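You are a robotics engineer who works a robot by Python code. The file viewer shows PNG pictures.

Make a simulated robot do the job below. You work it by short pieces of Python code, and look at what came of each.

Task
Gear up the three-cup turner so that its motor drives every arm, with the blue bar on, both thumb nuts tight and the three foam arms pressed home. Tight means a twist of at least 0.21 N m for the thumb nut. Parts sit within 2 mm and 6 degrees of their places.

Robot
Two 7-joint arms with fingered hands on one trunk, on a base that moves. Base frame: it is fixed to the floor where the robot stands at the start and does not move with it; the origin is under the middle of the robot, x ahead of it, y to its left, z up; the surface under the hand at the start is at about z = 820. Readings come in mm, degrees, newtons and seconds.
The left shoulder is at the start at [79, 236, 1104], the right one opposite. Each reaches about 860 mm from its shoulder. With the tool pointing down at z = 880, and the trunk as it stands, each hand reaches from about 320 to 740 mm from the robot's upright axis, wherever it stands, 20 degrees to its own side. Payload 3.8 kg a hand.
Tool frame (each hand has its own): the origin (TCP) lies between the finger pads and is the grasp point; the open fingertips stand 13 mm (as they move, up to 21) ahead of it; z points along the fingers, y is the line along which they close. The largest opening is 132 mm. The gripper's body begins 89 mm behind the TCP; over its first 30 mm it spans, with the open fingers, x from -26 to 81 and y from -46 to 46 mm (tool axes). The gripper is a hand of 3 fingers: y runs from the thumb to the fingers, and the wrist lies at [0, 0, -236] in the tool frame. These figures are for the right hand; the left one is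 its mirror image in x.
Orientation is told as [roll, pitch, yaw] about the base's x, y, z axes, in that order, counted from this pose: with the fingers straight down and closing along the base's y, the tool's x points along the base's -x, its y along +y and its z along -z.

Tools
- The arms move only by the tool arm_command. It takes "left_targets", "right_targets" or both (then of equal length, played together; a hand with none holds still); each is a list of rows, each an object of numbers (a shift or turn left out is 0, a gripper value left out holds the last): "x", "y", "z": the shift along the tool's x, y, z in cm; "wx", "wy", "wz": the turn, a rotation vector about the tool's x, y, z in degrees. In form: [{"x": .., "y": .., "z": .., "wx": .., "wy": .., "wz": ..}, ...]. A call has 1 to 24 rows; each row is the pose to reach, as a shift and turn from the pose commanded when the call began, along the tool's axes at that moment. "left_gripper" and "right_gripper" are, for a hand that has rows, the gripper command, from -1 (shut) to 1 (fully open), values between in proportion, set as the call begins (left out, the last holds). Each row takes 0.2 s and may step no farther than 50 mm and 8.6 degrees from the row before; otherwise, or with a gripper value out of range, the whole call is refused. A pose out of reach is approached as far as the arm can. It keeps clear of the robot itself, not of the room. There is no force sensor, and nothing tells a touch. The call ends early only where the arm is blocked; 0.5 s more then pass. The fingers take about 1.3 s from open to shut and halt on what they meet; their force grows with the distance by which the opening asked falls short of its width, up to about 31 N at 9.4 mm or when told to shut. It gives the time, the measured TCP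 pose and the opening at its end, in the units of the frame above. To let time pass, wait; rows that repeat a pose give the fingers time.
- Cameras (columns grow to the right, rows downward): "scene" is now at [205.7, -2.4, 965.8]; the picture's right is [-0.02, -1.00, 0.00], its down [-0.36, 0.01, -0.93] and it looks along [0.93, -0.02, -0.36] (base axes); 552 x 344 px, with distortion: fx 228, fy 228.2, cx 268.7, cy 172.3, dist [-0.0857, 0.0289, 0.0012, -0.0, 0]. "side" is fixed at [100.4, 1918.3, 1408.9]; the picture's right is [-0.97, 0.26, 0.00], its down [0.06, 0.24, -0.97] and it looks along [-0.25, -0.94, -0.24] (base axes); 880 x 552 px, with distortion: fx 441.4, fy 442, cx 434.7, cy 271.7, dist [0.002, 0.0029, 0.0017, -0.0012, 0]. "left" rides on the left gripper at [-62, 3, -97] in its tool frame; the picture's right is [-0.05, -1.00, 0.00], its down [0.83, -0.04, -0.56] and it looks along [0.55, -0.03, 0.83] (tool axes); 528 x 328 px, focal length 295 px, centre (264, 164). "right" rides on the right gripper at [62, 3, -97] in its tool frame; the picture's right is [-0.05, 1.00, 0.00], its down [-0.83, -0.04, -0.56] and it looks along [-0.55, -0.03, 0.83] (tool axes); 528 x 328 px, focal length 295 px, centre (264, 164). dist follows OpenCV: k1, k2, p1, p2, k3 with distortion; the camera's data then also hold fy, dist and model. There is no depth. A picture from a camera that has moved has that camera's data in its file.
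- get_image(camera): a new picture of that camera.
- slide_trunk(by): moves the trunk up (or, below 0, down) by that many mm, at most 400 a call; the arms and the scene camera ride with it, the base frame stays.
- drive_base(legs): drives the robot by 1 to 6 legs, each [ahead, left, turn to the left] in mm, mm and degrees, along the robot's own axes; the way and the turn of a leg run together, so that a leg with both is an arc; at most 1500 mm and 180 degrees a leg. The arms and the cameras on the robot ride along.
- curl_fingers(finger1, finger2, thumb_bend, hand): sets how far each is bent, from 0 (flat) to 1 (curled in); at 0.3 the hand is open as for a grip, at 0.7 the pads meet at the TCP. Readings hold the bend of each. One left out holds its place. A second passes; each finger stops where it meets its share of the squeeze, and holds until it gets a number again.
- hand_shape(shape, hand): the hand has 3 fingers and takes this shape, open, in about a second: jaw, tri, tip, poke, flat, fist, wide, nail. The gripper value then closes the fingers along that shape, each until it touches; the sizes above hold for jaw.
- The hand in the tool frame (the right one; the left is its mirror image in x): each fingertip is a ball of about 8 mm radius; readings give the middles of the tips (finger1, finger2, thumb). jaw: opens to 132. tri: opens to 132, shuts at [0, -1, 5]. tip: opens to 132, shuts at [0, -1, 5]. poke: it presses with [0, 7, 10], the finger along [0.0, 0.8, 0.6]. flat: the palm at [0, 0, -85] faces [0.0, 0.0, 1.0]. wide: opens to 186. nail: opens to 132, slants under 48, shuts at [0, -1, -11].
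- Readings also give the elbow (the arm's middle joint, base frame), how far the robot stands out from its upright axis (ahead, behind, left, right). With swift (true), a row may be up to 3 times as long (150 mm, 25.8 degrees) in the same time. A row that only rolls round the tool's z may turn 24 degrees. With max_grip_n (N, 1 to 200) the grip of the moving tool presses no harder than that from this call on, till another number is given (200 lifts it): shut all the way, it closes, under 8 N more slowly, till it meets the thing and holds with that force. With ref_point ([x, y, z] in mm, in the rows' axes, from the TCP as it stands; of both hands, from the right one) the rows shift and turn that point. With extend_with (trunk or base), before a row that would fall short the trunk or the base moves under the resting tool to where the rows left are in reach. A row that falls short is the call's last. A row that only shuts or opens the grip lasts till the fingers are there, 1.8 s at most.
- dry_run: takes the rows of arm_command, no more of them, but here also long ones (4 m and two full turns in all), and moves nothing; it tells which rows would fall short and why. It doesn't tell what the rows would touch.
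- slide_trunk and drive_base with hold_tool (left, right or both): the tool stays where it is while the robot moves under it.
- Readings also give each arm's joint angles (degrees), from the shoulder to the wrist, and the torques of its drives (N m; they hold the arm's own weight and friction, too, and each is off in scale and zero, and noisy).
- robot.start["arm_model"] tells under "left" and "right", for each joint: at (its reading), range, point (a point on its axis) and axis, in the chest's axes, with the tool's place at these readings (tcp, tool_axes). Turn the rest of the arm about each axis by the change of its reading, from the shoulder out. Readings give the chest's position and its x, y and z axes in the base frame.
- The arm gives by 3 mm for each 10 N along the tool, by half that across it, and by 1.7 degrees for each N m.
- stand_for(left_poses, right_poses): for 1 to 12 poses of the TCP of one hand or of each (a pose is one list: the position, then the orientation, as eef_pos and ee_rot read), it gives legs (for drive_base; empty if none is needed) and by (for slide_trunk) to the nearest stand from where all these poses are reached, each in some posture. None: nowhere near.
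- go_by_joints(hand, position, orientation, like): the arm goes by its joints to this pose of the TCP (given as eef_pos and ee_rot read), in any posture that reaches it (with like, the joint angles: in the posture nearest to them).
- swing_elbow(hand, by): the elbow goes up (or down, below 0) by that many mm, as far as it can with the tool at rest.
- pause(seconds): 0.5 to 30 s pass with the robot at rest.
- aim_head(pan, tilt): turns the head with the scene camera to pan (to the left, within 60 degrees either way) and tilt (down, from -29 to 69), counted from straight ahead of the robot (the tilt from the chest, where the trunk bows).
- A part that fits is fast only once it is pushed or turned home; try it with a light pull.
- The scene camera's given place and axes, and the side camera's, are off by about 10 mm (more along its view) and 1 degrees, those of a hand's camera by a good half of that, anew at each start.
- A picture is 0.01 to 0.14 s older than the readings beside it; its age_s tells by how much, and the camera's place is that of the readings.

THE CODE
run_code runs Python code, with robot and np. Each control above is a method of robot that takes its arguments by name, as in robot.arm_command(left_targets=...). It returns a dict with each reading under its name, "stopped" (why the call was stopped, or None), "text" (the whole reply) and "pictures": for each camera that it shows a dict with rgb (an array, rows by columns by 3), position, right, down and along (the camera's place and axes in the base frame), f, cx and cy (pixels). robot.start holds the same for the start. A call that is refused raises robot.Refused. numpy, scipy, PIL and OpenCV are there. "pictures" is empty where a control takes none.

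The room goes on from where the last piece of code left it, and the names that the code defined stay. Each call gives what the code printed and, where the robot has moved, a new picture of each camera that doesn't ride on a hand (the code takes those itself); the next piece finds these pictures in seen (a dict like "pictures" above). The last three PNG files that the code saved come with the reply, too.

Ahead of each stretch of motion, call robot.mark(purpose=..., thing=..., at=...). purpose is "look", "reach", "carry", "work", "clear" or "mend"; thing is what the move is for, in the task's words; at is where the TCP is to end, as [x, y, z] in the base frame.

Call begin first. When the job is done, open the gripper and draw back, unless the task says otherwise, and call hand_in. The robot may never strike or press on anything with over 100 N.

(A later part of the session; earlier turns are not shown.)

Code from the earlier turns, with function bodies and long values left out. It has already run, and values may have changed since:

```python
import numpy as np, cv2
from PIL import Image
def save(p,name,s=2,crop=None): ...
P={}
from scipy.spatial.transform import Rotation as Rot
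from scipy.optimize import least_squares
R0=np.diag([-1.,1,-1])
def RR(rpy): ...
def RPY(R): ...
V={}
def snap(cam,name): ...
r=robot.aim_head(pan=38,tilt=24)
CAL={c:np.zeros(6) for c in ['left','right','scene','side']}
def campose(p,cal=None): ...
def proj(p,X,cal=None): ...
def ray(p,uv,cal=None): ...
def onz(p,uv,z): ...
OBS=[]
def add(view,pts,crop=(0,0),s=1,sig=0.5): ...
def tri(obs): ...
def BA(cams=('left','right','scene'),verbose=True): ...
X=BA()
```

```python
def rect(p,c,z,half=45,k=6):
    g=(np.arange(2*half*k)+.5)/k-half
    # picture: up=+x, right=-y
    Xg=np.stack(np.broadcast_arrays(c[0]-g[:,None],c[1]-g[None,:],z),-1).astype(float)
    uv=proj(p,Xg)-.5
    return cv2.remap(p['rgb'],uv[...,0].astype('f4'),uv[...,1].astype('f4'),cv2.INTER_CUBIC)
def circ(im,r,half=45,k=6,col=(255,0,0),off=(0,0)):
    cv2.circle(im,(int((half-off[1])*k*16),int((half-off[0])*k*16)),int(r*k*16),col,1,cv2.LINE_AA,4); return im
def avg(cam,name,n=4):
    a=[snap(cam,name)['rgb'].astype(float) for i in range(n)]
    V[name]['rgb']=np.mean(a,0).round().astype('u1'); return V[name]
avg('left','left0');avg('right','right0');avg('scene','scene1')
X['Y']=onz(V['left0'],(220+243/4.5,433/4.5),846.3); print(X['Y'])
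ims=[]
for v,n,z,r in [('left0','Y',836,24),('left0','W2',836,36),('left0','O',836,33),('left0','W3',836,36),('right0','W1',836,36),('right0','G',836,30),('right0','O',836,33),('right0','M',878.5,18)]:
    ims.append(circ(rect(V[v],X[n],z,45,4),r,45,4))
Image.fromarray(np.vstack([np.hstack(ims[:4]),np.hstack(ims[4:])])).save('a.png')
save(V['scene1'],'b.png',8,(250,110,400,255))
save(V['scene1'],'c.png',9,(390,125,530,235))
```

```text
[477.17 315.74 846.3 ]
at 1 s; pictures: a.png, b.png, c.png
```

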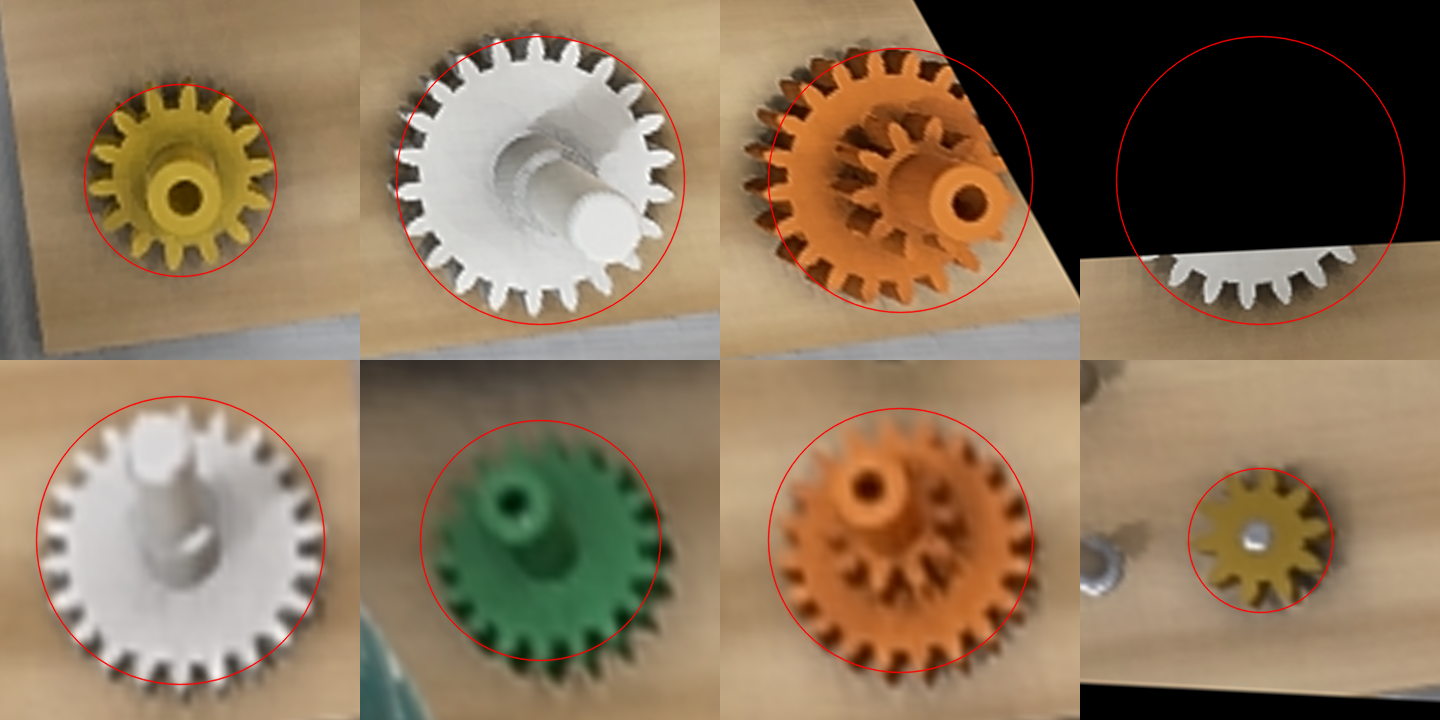

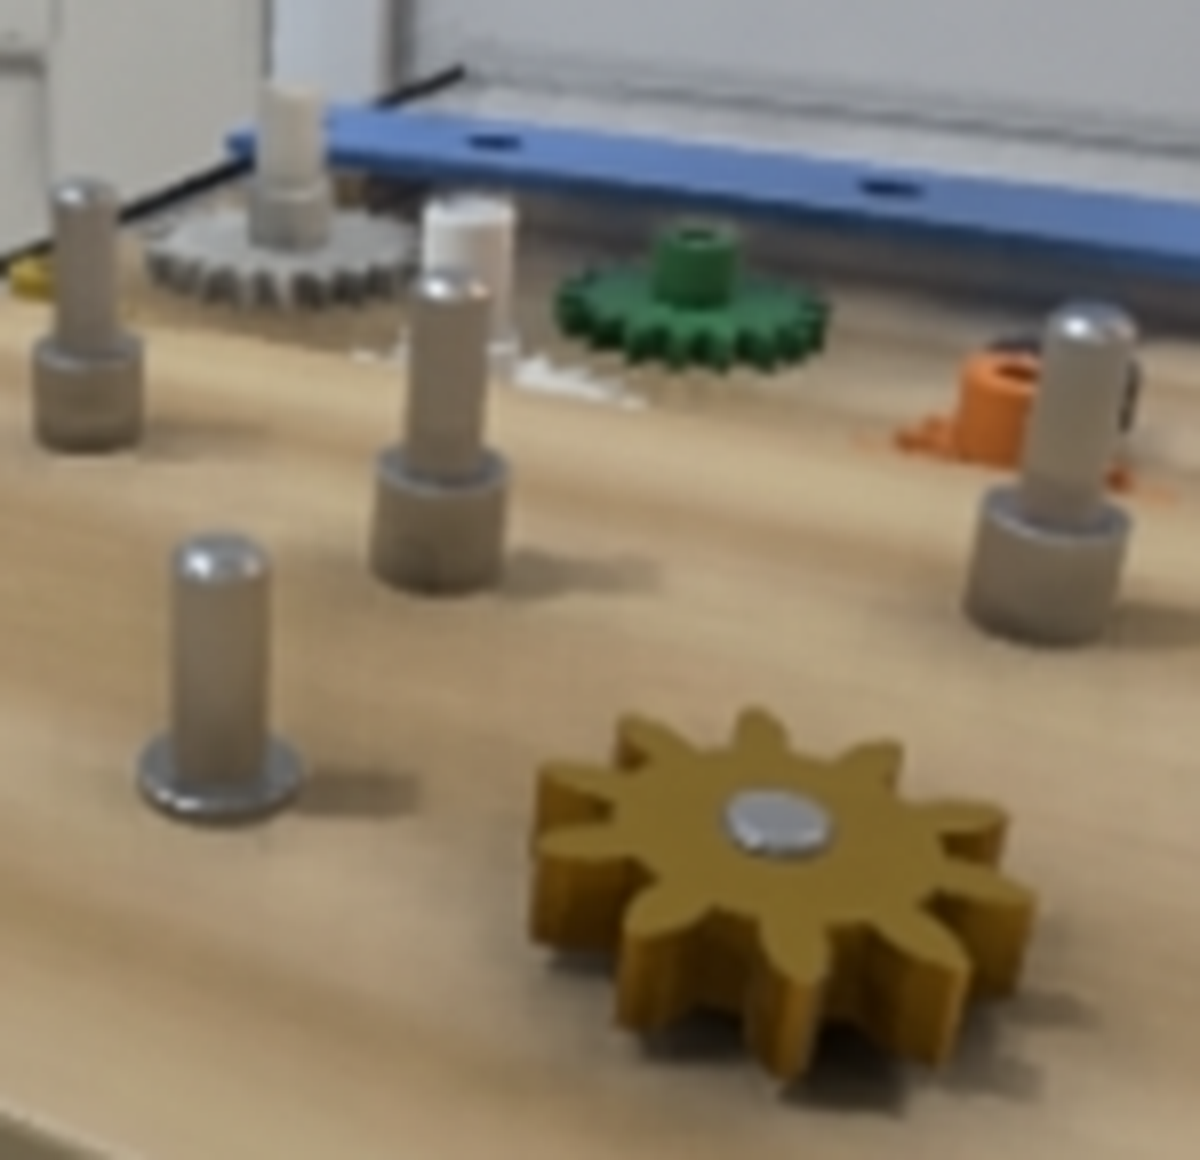

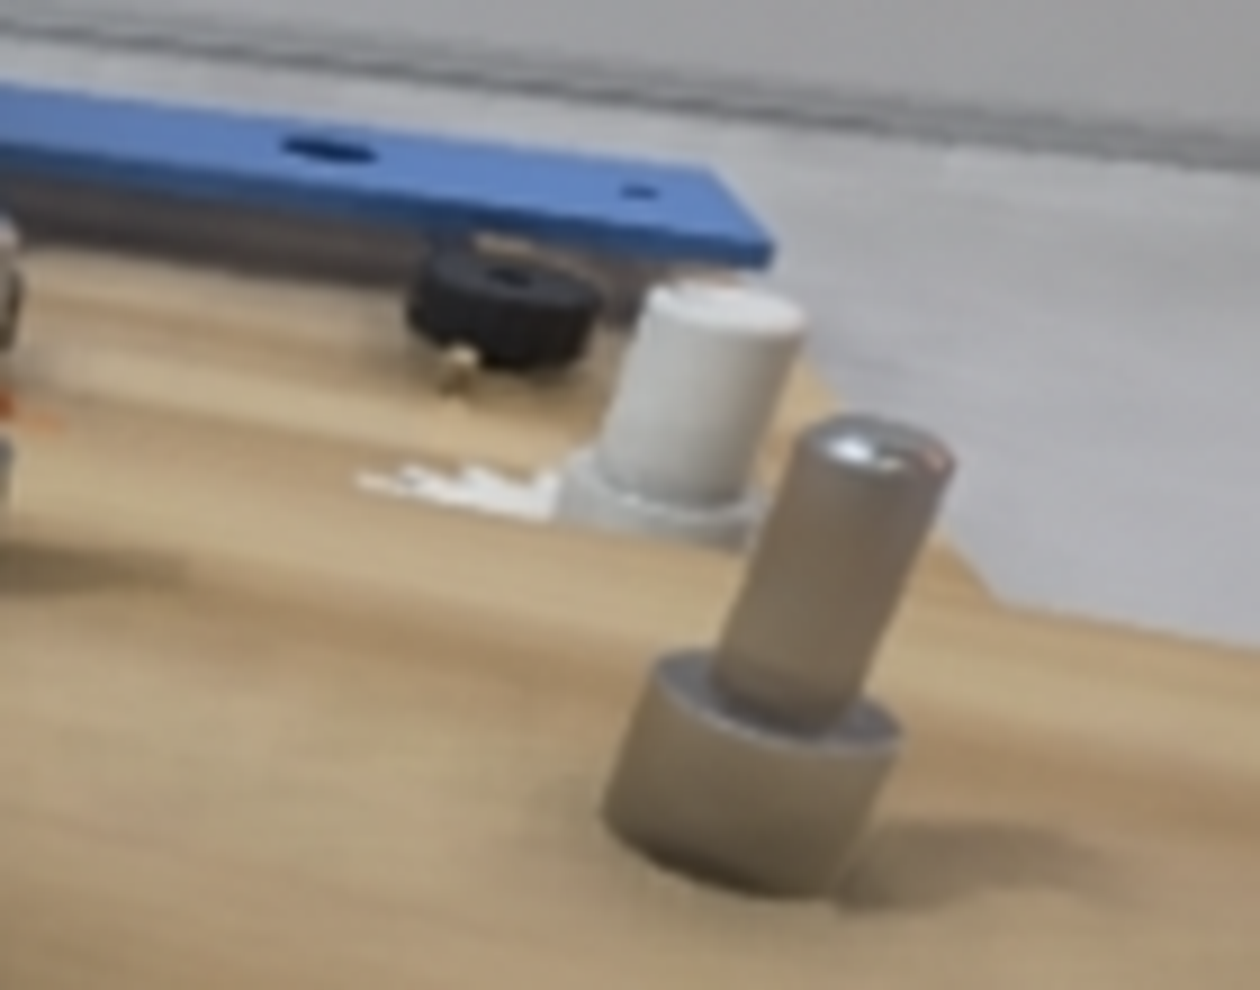

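```python
from scipy.spatial.transform import Slerp
LAST=dict(r)
CMD={h:(np.array(robot.start[h+'_eef_pos'],float),RR(robot.start[h+'_ee_rot'])) for h in ['left','right']}
def meas(h): return np.array(LAST[h+'_eef_pos'],float),RR(LAST[h+'_ee_rot'])
def Y(yaw): return RR([0,0,yaw])
def row(h,p,R,frm=None):
    p0,Rc=frm or CMD[h]
    d=Rc.T@(np.asarray(p,float)-p0)/10; w=np.degrees(Rot.from_matrix(Rc.T@R).as_rotvec())
    return dict(x=float(d[0]),y=float(d[1]),z=float(d[2]),wx=float(w[0]),wy=float(w[1]),wz=float(w[2]))
def path(h,wps,step=35,ang=8,frm=None,smooth=False):
    "wps: (p,R[,step]); returns poses"
    p0,Ra=frm or CMD[h]; out=[]
    for w in wps:
        p,Rb=np.asarray(w[0],float),w[1]; st=w[2] if len(w)>2 else step
        rv=Rot.from_matrix(Ra.T@Rb).as_rotvec()
        n=max(1,int(np.ceil(max(np.linalg.norm(p-p0)/st,np.degrees(np.linalg.norm(rv))/ang)-1e-6)))
        for i in range(1,n+1): out.append((p0+(p-p0)*i/n,Ra@Rot.from_rotvec(rv*i/n).as_matrix()))
        p0,Ra=p,Rb
    return out
def gv(w): return float(np.clip(w/66-1,-1,1))
def show(h):
    print(h,'t',LAST['time_s'],'pos',LAST[h+'_eef_pos'],'rot',LAST[h+'_ee_rot'],'cmd',CMD[h][0],RPY(CMD[h][1]),'w',LAST[h+'_width'],'stopped',LAST['stopped'])
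    print('  tips',LAST[h+'_fingertips'],'q',LAST[h+'_joint angles'],'tau',LAST[h+'_joint torques'])
def run(h,poses,grip=None,quiet=False,**kw):
    global LAST
    for i in range(0,len(poses),24):
        ch=poses[i:i+24]
        a={h+'_targets':[row(h,p,R) for p,R in ch]}
        if grip is not None and i==0: a[h+'_gripper']=grip
        r=robot.arm_command(**a,**kw); LAST=dict(r); CMD[h]=ch[-1]
        if r['stopped']:
            print('STOPPED',r['stopped']); print(r['text'][:600]); CMD[h]=meas(h); break
    if not quiet: show(h)
    return r
def go(h,wps,grip=None,step=35,ang=8,**kw): return run(h,path(h,wps,step,ang),grip,**kw)
def dry(h,wps):
    r=robot.dry_run(**{h+'_targets':[row(h,w[0],w[1]) for w in wps]}); print(r['text']); return r
yw=98
r=dry('left',[((502,133,930),Y(yw)),((502,133,848),Y(yw)),((502,133,950),Y(yw)),((310,152,950),Y(yw)),((310,152,890),Y(yw)),((310,152,950),Y(yw)),((581,219,950),Y(yw)),((581,219,840),Y(yw)),((581,219,950),Y(yw)),((384,104,950),Y(yw)),((384,104,890),Y(yw)),((384,104,980),Y(yw)),((343,261,980),Y(yw)),((343,261,910),Y(yw)),((343,261,980),Y(yw)),((662,200,950),Y(yw)),((662,200,840),Y(yw))])
print(r.keys())
```

```text
Traceback (most recent call last):
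  File "code6", line 3, in <module>
    LAST=dict(r)
TypeError: 'int' object is not iterable
at 1 s; pictures: none, as the robot has not moved
```

```python
LAST=dict(robot.start)
CMD={h:(np.array(robot.start[h+'_eef_pos'],float),RR(robot.start[h+'_ee_rot'])) for h in ['left','right']}
def meas(h): return np.array(LAST[h+'_eef_pos'],float),RR(LAST[h+'_ee_rot'])
def Y(yaw): return RR([0,0,yaw])
def row(h,p,R,frm=None):
    p0,Rc=frm or CMD[h]
    d=Rc.T@(np.asarray(p,float)-p0)/10; w=np.degrees(Rot.from_matrix(Rc.T@R).as_rotvec())
    return dict(x=float(d[0]),y=float(d[1]),z=float(d[2]),wx=float(w[0]),wy=float(w[1]),wz=float(w[2]))
def path(h,wps,step=35,ang=8,frm=None):
    p0,Ra=frm or CMD[h]; out=[]
    for w in wps:
        p,Rb=np.asarray(w[0],float),w[1]; st=w[2] if len(w)>2 else step
        rv=Rot.from_matrix(Ra.T@Rb).as_rotvec()
        n=max(1,int(np.ceil(max(np.linalg.norm(p-p0)/st,np.degrees(np.linalg.norm(rv))/ang)-1e-6)))
        for i in range(1,n+1): out.append((p0+(p-p0)*i/n,Ra@Rot.from_rotvec(rv*i/n).as_matrix()))
        p0,Ra=p,Rb
    return out
def gv(w): return float(np.clip(w/66-1,-1,1))
def show(h):
    print(h,'t',LAST['time_s'],'pos',LAST[h+'_eef_pos'],'rot',LAST[h+'_ee_rot'],'cmd',CMD[h][0],RPY(CMD[h][1]),'w',LAST[h+'_width'],'stopped',LAST['stopped'])
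    print('  tips',LAST[h+'_fingertips'],'q',LAST[h+'_joint angles'],'tau',LAST[h+'_joint torques'],'chest',LAST['chest position'])
def run(h,poses,grip=None,quiet=False,**kw):
    global LAST
    for i in range(0,len(poses),24):
        ch=poses[i:i+24]
        a={h+'_targets':[row(h,p,R) for p,R in ch]}
        if grip is not None and i==0: a[h+'_gripper']=grip
        r=robot.arm_command(**a,**kw); LAST=dict(r); CMD[h]=ch[-1]
        if r['stopped']:
            print('STOPPED',r['stopped']); print(r['text'][:600]); CMD[h]=meas(h); break
    if not quiet: show(h)
    return r
def go(h,wps,grip=None,step=35,ang=8,**kw): return run(h,path(h,wps,step,ang),grip,**kw)
def dry(h,wps):
    r=robot.dry_run(**{h+'_targets':[row(h,w[0],w[1]) for w in wps]}); print(r['text']); return r
yw=98
r=dry('left',[((502,133,930),Y(yw)),((502,133,848),Y(yw)),((502,133,950),Y(yw)),((310,152,950),Y(yw)),((310,152,890),Y(yw)),((310,152,950),Y(yw)),((581,219,950),Y(yw)),((581,219,840),Y(yw)),((581,219,950),Y(yw)),((384,104,950),Y(yw)),((384,104,890),Y(yw)),((384,104,980),Y(yw)),((343,261,980),Y(yw)),((343,261,910),Y(yw)),((343,261,980),Y(yw)),((662,200,950),Y(yw)),((662,200,840),Y(yw))])
print(r.keys())
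```

```text
every row is in reach
left fingertips at the last pose, as now bent (base frame): [[586.0, 200.0, 835.0], [590.0, 177.0, 835.0], [736.0, 209.0, 835.0]]
dict_keys(['stopped', 'text', 'every row is in reach', 'left fingertips at the last pose, as now bent (base frame)', 'pictures'])
at 1 s; pictures: scene, side
```

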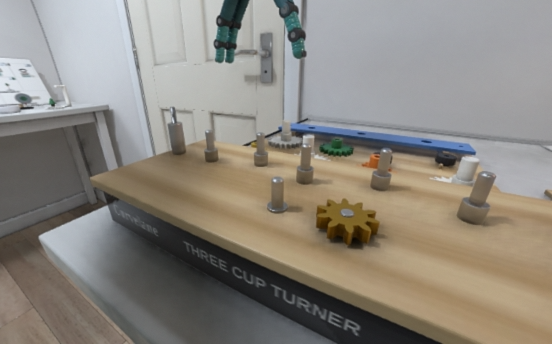

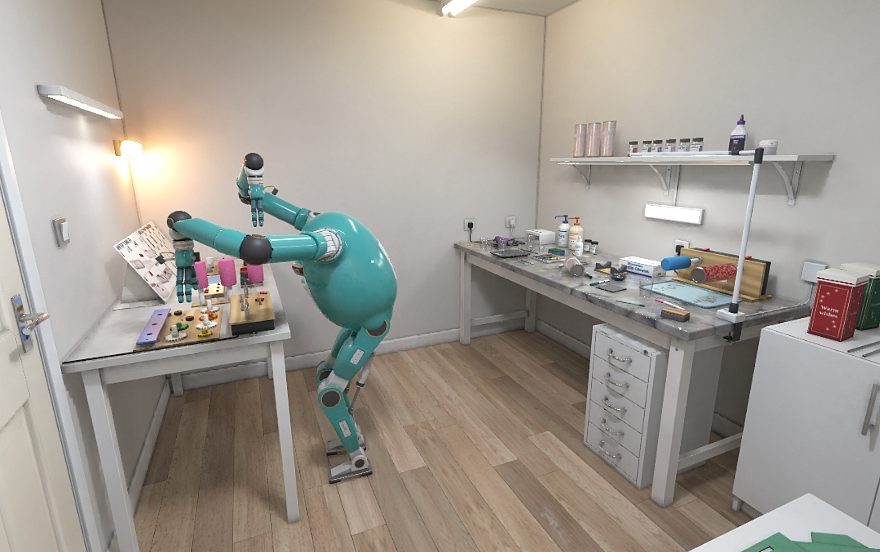

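```python
robot.mark(purpose='reach',thing='orange double gear',at=[504,133,853])
go('left',[((504,235,970),Y(49))],grip=gv(48))
avg('left','L1',3); V['L1']['tcp']=meas('left')
go('left',[((504,133,915),Y(98))])
avg('left','L2',3); V['L2']['tcp']=meas('left')
save(V['L1'],'a.png',3);save(V['L2'],'b.png',3)
for n in ['L1','L2']:
    p,R=V[n]['tcp']; print(R.T@(V[n]['position']-p), R.T@V[n]['along'], V[n]['position'])
```

```text
left t 3.3 pos [503.2, 235.9, 969.2] rot [0.2, -0.2, 48.9] cmd [504. 235. 970.] [ 0.  0. 49.] w 48.6 stopped None
  tips [[-11.6, 31.2, 5.5], [12.4, 30.8, 5.0], [-0.3, -35.5, 3.9]] q [99.9, 71.3, -54.9, 102.5, -82.8, 102.9, 14.5] tau [11.9, 4.91, 8.46, 0.44, -0.24, -0.02, -0.12] chest [34.1, 0.3, 1100.3]
left t 5.2 pos [503.0, 130.5, 914.7] rot [-0.2, 0.1, 97.9] cmd [504. 133. 915.] [ 0.  0. 98.] w 47.8 stopped None
  tips [[-12.1, 31.8, 5.0], [11.8, 31.7, 5.0], [0.5, -32.9, 3.8]] q [101.8, 56.8, -61.8, 102.0, -88.3, 97.4, 75.7] tau [13.48, 5.03, 8.63, 1.09, -0.15, -0.01, -0.11] chest [33.3, 1.0, 1100.5]
[-61.34   3.13 -97.18] [ 0.56 -0.03  0.83] [ 541.2  283.7 1066.6]
[-61.45   4.24 -95.32] [ 0.56 -0.03  0.83] [ 490.   190.9 1009.9]
at 5 s; pictures: scene, side, a.png, b.png
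```

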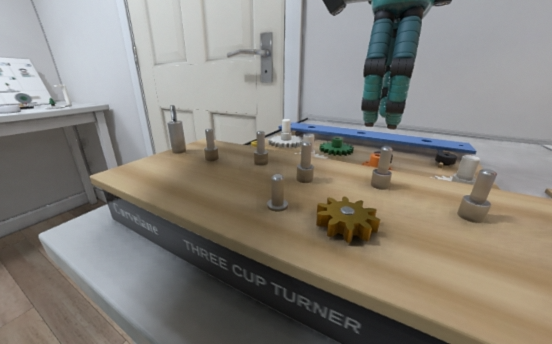

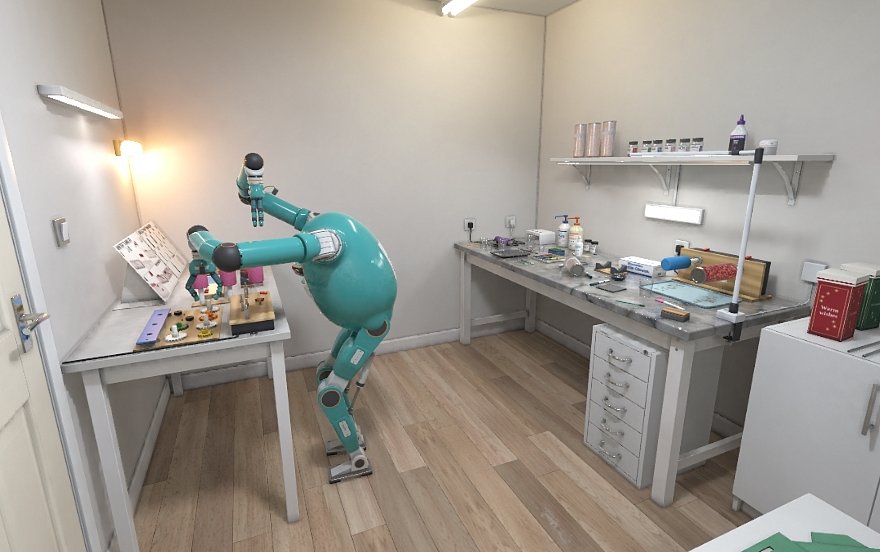

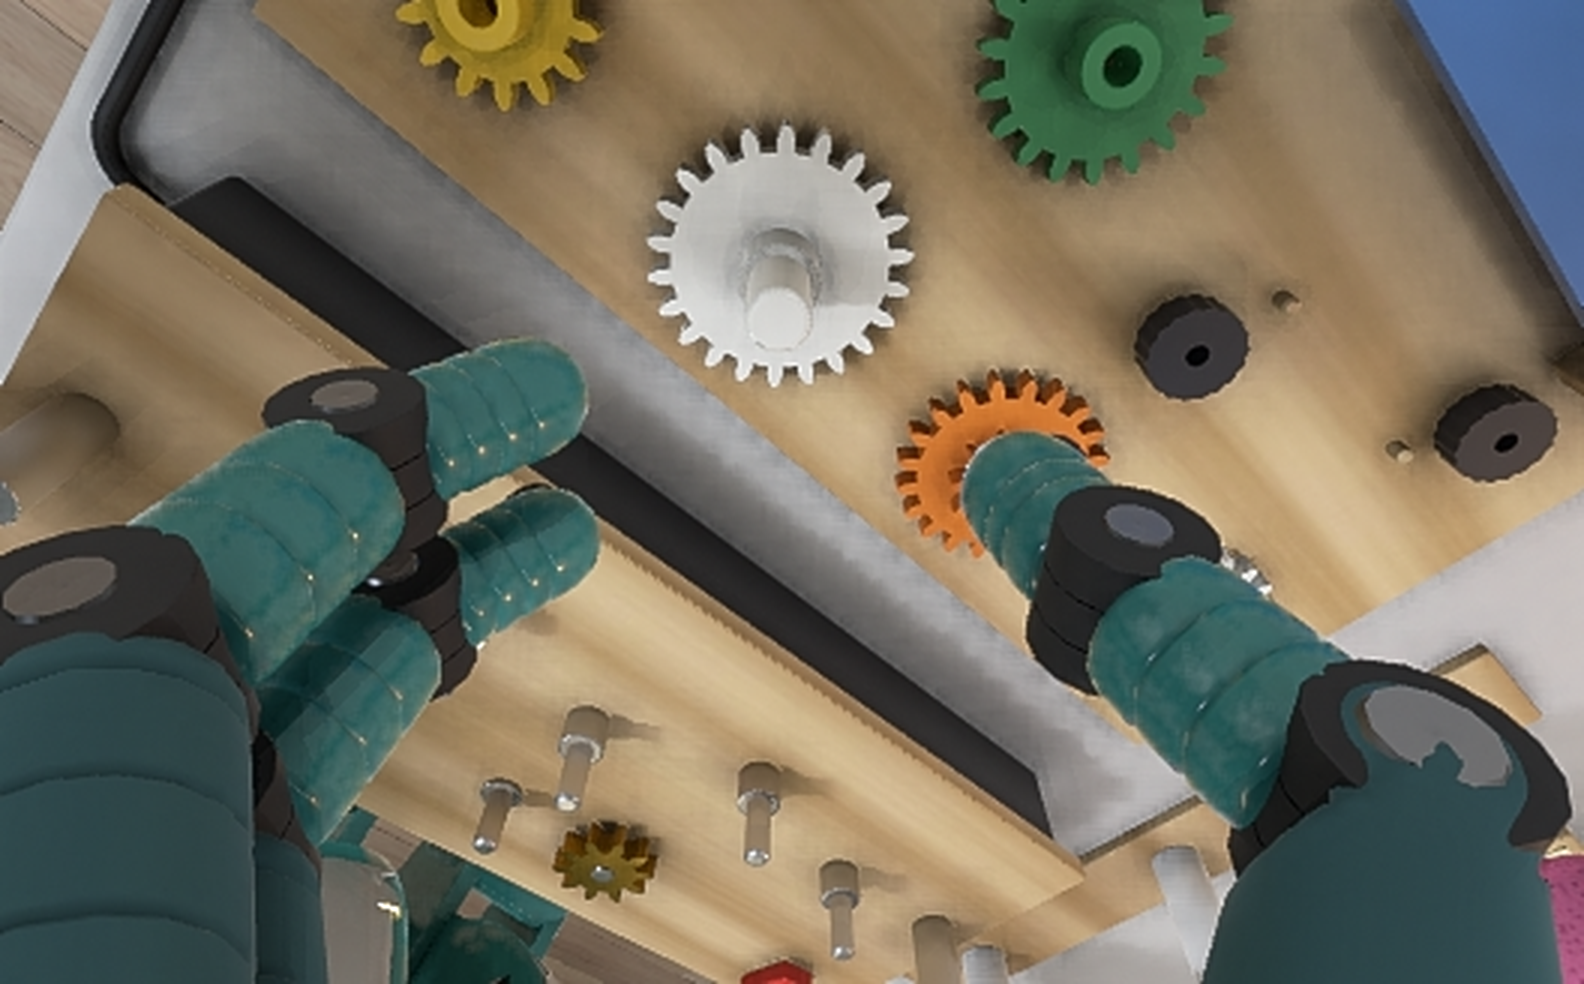

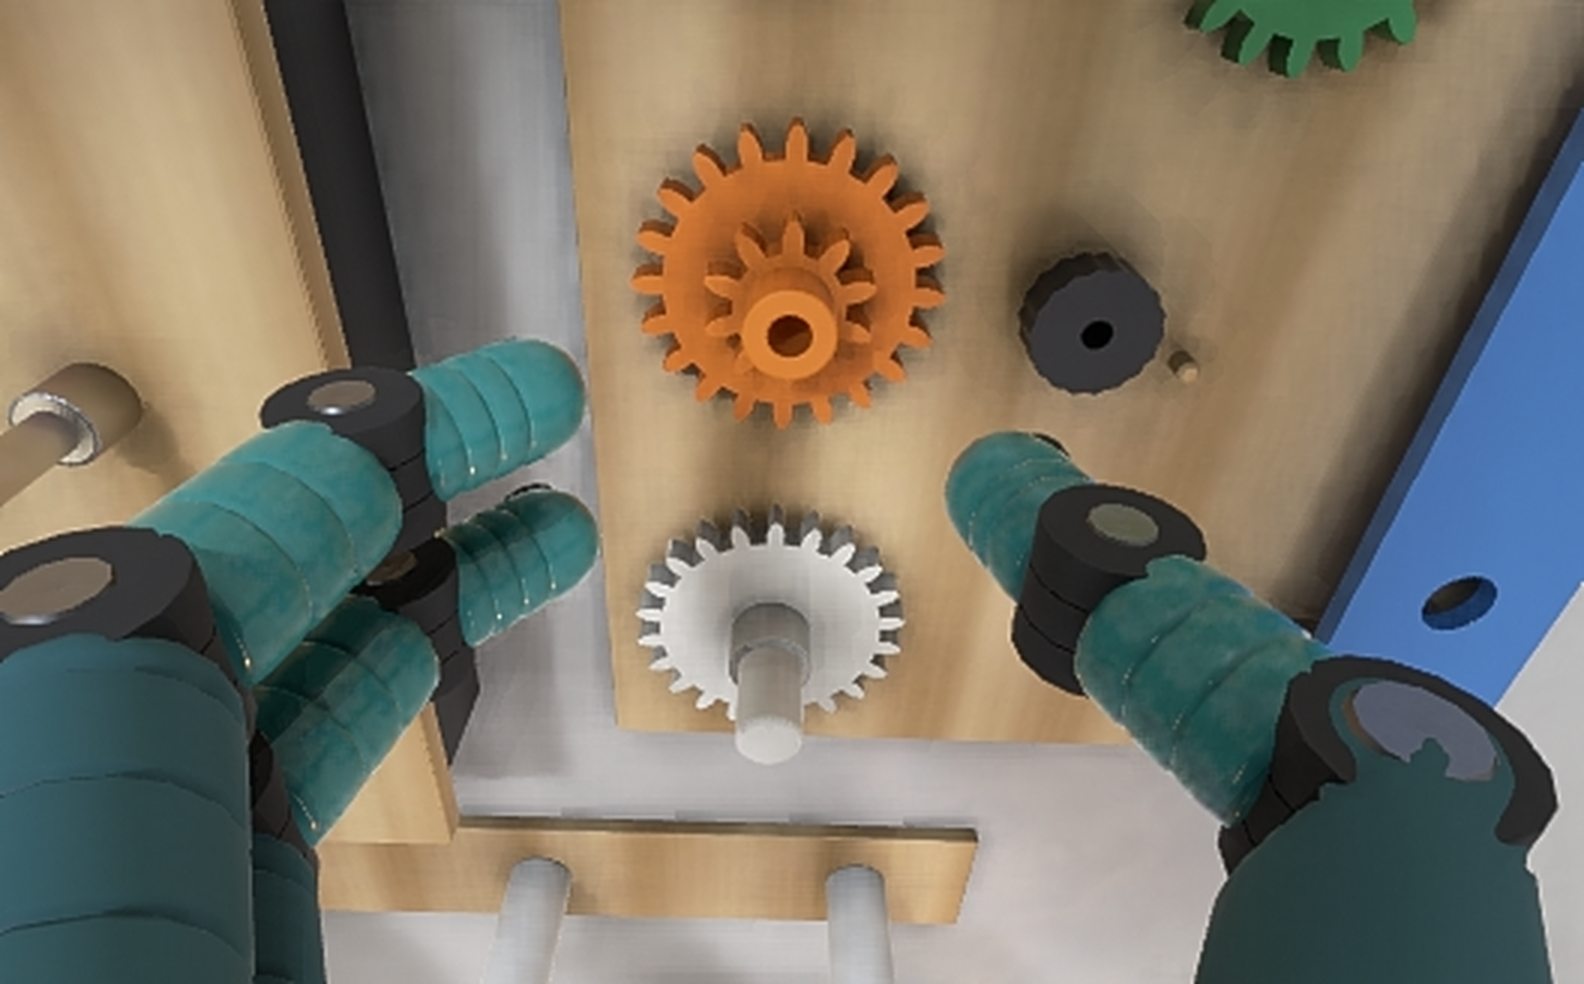

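```python
def rest(t=.5):
    global LAST
    LAST=dict(robot.pause(seconds=t))
rest(); show('left'); print(LAST['robot x, y, heading'],LAST['chest axes'],LAST['trunk travel left (down, up)'])
old=V['L2']['rgb'].copy()
for i in range(3):
    p=snap('left','tmp'); print(p['position'],np.round(p['along']*1000,1))
avg('left','L2',3); V['L2']['tcp']=meas('left')
p,R=V['L2']['tcp']; print(R.T@(V['L2']['position']-p))
print(np.abs(old.astype(float)-V['L2']['rgb']).mean())
avg('scene','S2',3); print(V['S2']['position'],V['scene1']['position'],V['S2']['along']*1000,V['scene1']['along']*1000)
```

```text
left t 5.7 pos [502.9, 130.9, 914.8] rot [-0.2, 0.2, 97.7] cmd [504. 133. 915.] [ 0.  0. 98.] w 47.8 stopped None
  tips [[-12.1, 31.8, 5.0], [11.8, 31.7, 5.0], [0.5, -32.9, 3.8]] q [101.8, 56.9, -61.8, 102.0, -88.3, 97.4, 75.6] tau [13.78, 5.41, 8.4, 0.9, -0.08, 0.09, -0.11] chest [33.4, 1.0, 1100.5]
[0.9, -2.5, -0.1] [[0.9138, 0.0, -0.4063], [0.0, 1.0, 0.0], [0.4063, 0.0, 0.9138]] [-400.0, 82.0]
[ 490.1  191.4 1009.9] [ 106.6 -548.7 -829.2]
[ 490.1  191.4 1009.9] [ 106.6 -548.7 -829.2]
[ 490.1  191.4 1009.9] [ 106.6 -548.7 -829.2]
[-61.34   4.25 -95.33]
2.3389959041635873
[182.2  65.3 959.3] [182.4  65.3 960.7] [ 719.4  562.2 -407.8] [ 719.5  562.1 -407.8]
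at 6 s; pictures: scene, side
```

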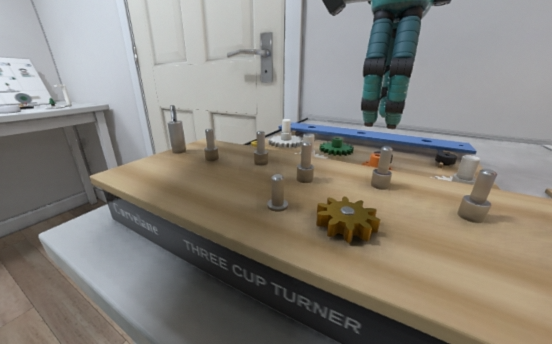

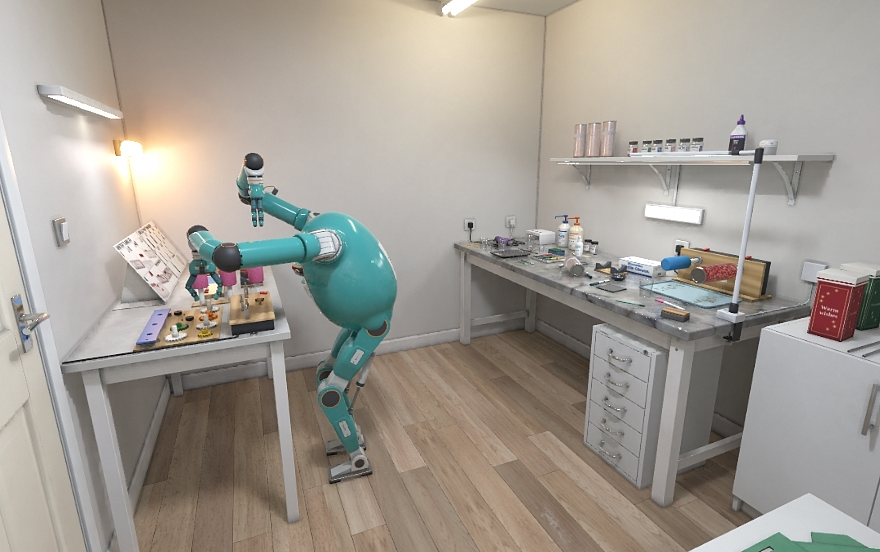

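```python
add('L1',dict(G=(1122,66),W2=(779,318),N1=(1197,355),N2=(1506,442),F=(485,844),C=(569,803),B=(758,856),A=(843,951),M=(603,873),p1=(1291,303),p2=(1405,454)),(0,0),3)
add('L2',dict(O=(790,335),N1=(1097,334),W1=(768,739),b1=(1459,603),p1=(1189,373)),(0,0),3)
X=BA()
for a,b in ['AB','BC','CD','DE','CF','FM','AC','CE']: print(a,b,np.linalg.norm((X[a]-X[b])[:2]))
ims=[]
for v,n,z,r_ in [('L1','W2',832,36),('L2','O',832,33),('L2','O',842,18),('L2','O',X['O'][2],9),('L2','N1',X['N1'][2],14),('L1','W2',X['W2'][2],8)]:
    ims.append(circ(rect(V[v],X[n],z,40,6),r_,40,6))
Image.fromarray(np.vstack([np.hstack(ims[:3]),np.hstack(ims[3:])])).save('a.png')
```

```text
left [ 2.87 -3.99  1.06  0.4  -0.07  0.61]
right [-4.72  2.42 -3.06  0.19 -0.2   0.23]
scene [ 6.76  1.8  25.87  0.85  0.32  0.48]
A [374.45  42.9  897.42] [('right0', [-0.0, 0.2]), ('scene0', [0.2, 0.7]), ('scene1', [-0.1, -0.3]), ('L1', [-0.1, 0.3])]
B [386.18 102.   897.48] [('right0', [0.1, 0.6]), ('scene0', [0.1, 0.4]), ('scene1', [0.4, -0.2]), ('left0', [-0.2, 0.1]), ('L1', [-0.2, -0.1])]
C [359.77 155.74 897.4 ] [('right0', [-0.1, -0.2]), ('scene0', [-0.1, 0.2]), ('scene1', [0.4, -0.8]), ('L1', [-0.1, -0.3])]
D [367.75 209.66 897.53] [('right0', [0.2, 0.1]), ('scene1', [-0.0, 0.2]), ('left0', [0.1, 0.0])]
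E [346.7  259.4  897.71] [('right0', [-0.0, 0.0]), ('scene1', [-0.1, -0.0]), ('left0', [0.1, -0.1])]
F [312.29 150.18 887.25] [('right0', [0.3, 0.0]), ('scene1', [0.0, 0.1]), ('L1', [0.1, 0.1])]
G [585.38 215.05 844.74] [('right0', [-0.1, 0.3]), ('scene0', [-0.3, -0.1]), ('scene1', [0.2, 0.2]), ('L1', [-0.1, -0.0])]
M [317.72 105.5  876.69] [('right0', [-0.4, -0.5]), ('scene0', [0.1, -0.4]), ('scene1', [-0.4, 0.2]), ('L1', [-0.0, 0.1])]
N1 [568.78 133.45 837.53] [('right0', [-0.1, 0.1]), ('scene0', [0.2, 0.2]), ('L1', [-0.2, 0.3]), ('L2', [0.3, -0.1])]
N2 [627.7   51.73 838.66] [('right0', [0.3, 0.5]), ('scene1', [0.2, 0.2]), ('L1', [-0.1, 0.0])]
O [505.13 129.27 853.9 ] [('right0', [-0.1, -0.1]), ('scene0', [-0.0, 0.0]), ('left0', [0.0, 0.1]), ('L2', [0.1, -0.0])]
PLs [340.19 310.96 900.51] [('scene1', [-0.2, -0.2]), ('left0', [0.1, -0.2])]
PLt [340.25 311.05 918.23] [('scene1', [0.0, 0.0]), ('left0', [-0.0, 0.0])]
PRs [381.27  -8.33 900.83] [('right0', [-0.1, 0.0]), ('scene0', [-0.1, -0.0])]
W1 [516.61  35.18 867.6 ] [('right0', [0.2, -0.4]), ('scene0', [-0.2, 0.5]), ('scene1', [0.2, -0.1]), ('L2', [0.2, 0.2])]
W2 [493.13 223.81 867.7 ] [('scene0', [-0.0, -0.1]), ('scene1', [0.3, -0.0]), ('left0', [-0.1, -0.8]), ('L1', [-0.4, 0.3])]
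W3 [568.97 311.32 867.38] [('scene0', [0.0, 0.2]), ('scene1', [-0.0, -0.3])]
b1 [678.8   83.78 843.46] [('right0', [-0.1, -0.5]), ('scene0', [-0.0, -0.4]), ('scene1', [-0.1, 0.4]), ('L2', [0.1, 0.1])]
b2 [666.75 197.54 842.32] [('right0', [0.0, -0.0]), ('scene0', [0.0, -0.2]), ('scene1', [-0.1, 0.2])]
b3 [654.81 302.23 841.71] [('scene0', [-0.0, -0.1]), ('scene1', [-0.0, 0.1])]
bR [687.16  32.09 842.14] [('right0', [-0.1, -0.1]), ('scene0', [0.4, -0.2]), ('scene1', [-0.3, -0.0])]
cFL [395.67 337.16 864.68] [('scene1', [-0.3, -0.1]), ('left0', [0.1, -0.1])]
cNL [249.64 317.92 865.32] [('scene1', [-0.2, -0.2]), ('left0', [0.1, -0.3])]
cNR [294.36 -37.64 865.26] [('right0', [-0.1, -0.0]), ('scene0', [-0.0, -0.0])]
p1 [597.98 123.71 825.51] [('L1', [0.2, 0.1]), ('L2', [-0.1, -0.2])]
A B 60.25043954153073
B C 59.87694022518293
C D 54.50929656710035
D E 54.00816494506475
C F 47.80327345330479
F M 45.00613585603449
A C 113.78697224734111
C E 104.4794486777528
at 6 s; pictures: a.png
```

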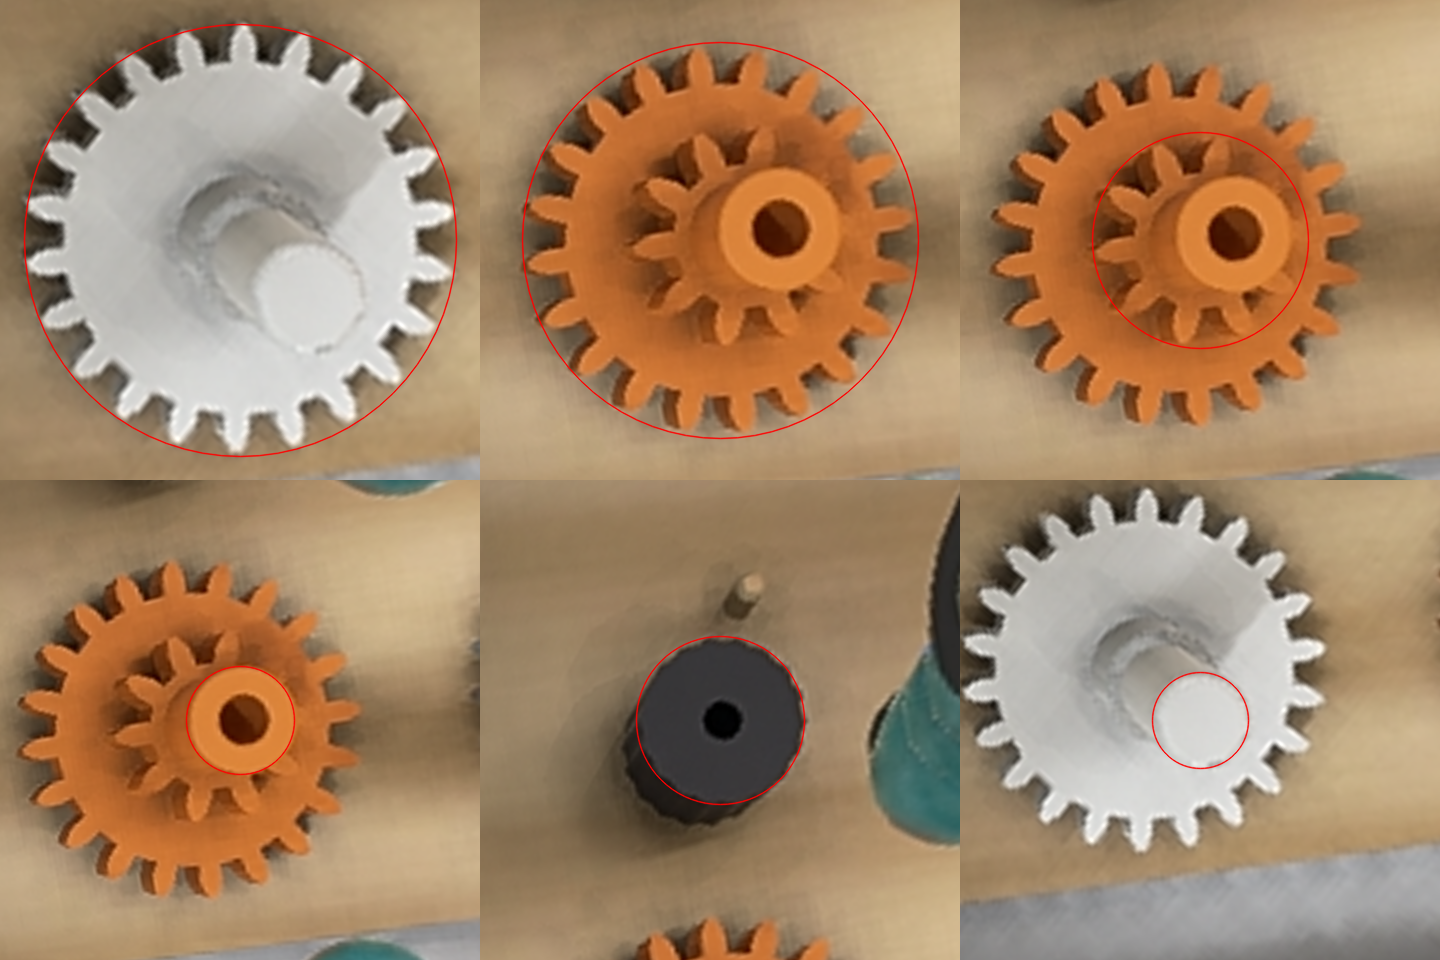

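```python
from scipy.ndimage import map_coordinates, gaussian_filter
MNT={'left':(np.array([-61.7,3.3,-96.9]),np.array([[-.0535,-.9986,0],[.8302,-.0444,-.5557],[.5549,-.0298,.8314]]).T),
     'right':(np.array([61.7,3.3,-96.9]),np.array([[-.0535,.9986,0],[-.8302,-.0444,-.5557],[-.5549,-.0298,.8314]]).T)}
def tcp(p):
    t,Rm=MNT[p['cam']]; Rg=np.array([p['right'],p['down'],p['along']]).T
    U,_,Vt=np.linalg.svd(Rg@Rm.T); R=U@Vt
    return np.array(p['position'])-R@t,R
for n in ['left0','right0','L1','L2']: print(n,tcp(V[n])[0],RPY(tcp(V[n])[1]))
def draw(p,curves,s=3,crop=None,name='a.png',ret=False):
    crop=crop or (0,0,p['rgb'].shape[1],p['rgb'].shape[0])
    crop=[int(max(0,c)) for c in crop]
    a=p['rgb'][crop[1]:crop[3],crop[0]:crop[2]]
    im=np.array(Image.fromarray(a).resize((int(a.shape[1]*s),int(a.shape[0]*s)),Image.LANCZOS))
    for c in curves:
        uv=(proj(p,c)-crop[:2])*s-.5
        if np.abs(uv).max()>1e5: continue
        if len(uv)==1: cv2.circle(im,tuple(int(q*16) for q in uv[0]),40,(255,0,0),1,cv2.LINE_AA,4)
        else: cv2.polylines(im,[np.round(uv*16).astype('i4')],False,(255,0,0),1,cv2.LINE_AA,4)
    if ret: return im
    Image.fromarray(im).save(name)
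def ring(c,r,R=np.eye(3),n=48,a0=0,a1=360):
    a=np.radians(np.linspace(a0,a1,n+1)); return np.asarray(c)+np.stack([r*np.cos(a),r*np.sin(a),0*a],1)@R.T
def ball(p,c,r):
    _,t=campose(p); d=c-t; L=np.linalg.norm(d); d/=L
    u=np.cross(d,[0,0,1.]); u/=np.linalg.norm(u); v=np.cross(d,u)
    return ring(c-d*r*r/L,r*np.sqrt(1-r*r/L/L),np.array([u,v,d]).T)
p,R=tcp(V['L2'])
draw(V['L2'],[ball(V['L2'],p+R@np.array(t),8) for t in [[-12,31.8,5],[12,31.8,5],[0,-32.9,4]]],5,(120,90,400,240),'a.png')
# tooth profile
def polar(p,c,z,N,r0,r1):
    rr=np.arange(r0,r1,.1); aa=np.radians(np.arange(0,360,360/N/96))
    Xg=np.stack(np.broadcast_arrays(c[0]+rr[:,None]*np.cos(aa),c[1]+rr[:,None]*np.sin(aa),z),-1).astype(float)
    uv=proj(p,Xg)-.5
    return cv2.remap(p['rgb'],uv[...,0].astype('f4'),uv[...,1].astype('f4'),cv2.INTER_CUBIC)
a=polar(V['L2'],X['O']+[0,-.5,0],830.5,20,22,36)
b=polar(V['L1'],X['W2']+[0,0,0],830.5,22,25,39)
Image.fromarray(np.vstack([a[::-1,:960],a[::-1,960:1920],b[::-1,:960],b[::-1,960:1920]])).resize((1440,840)).save('b.png')
```

```text
left0 [504.96 326.55 987.42] [-0.02  0.02  0.01]
right0 [ 301.97  -27.25 1172.38] [0.02 0.02 0.02]
L1 [503.02 235.53 969.49] [ 0.17 -0.18 48.79]
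L2 [501.96 130.38 913.24] [-0.22  0.21 97.62]
at 6 s; pictures: a.png, b.png
```

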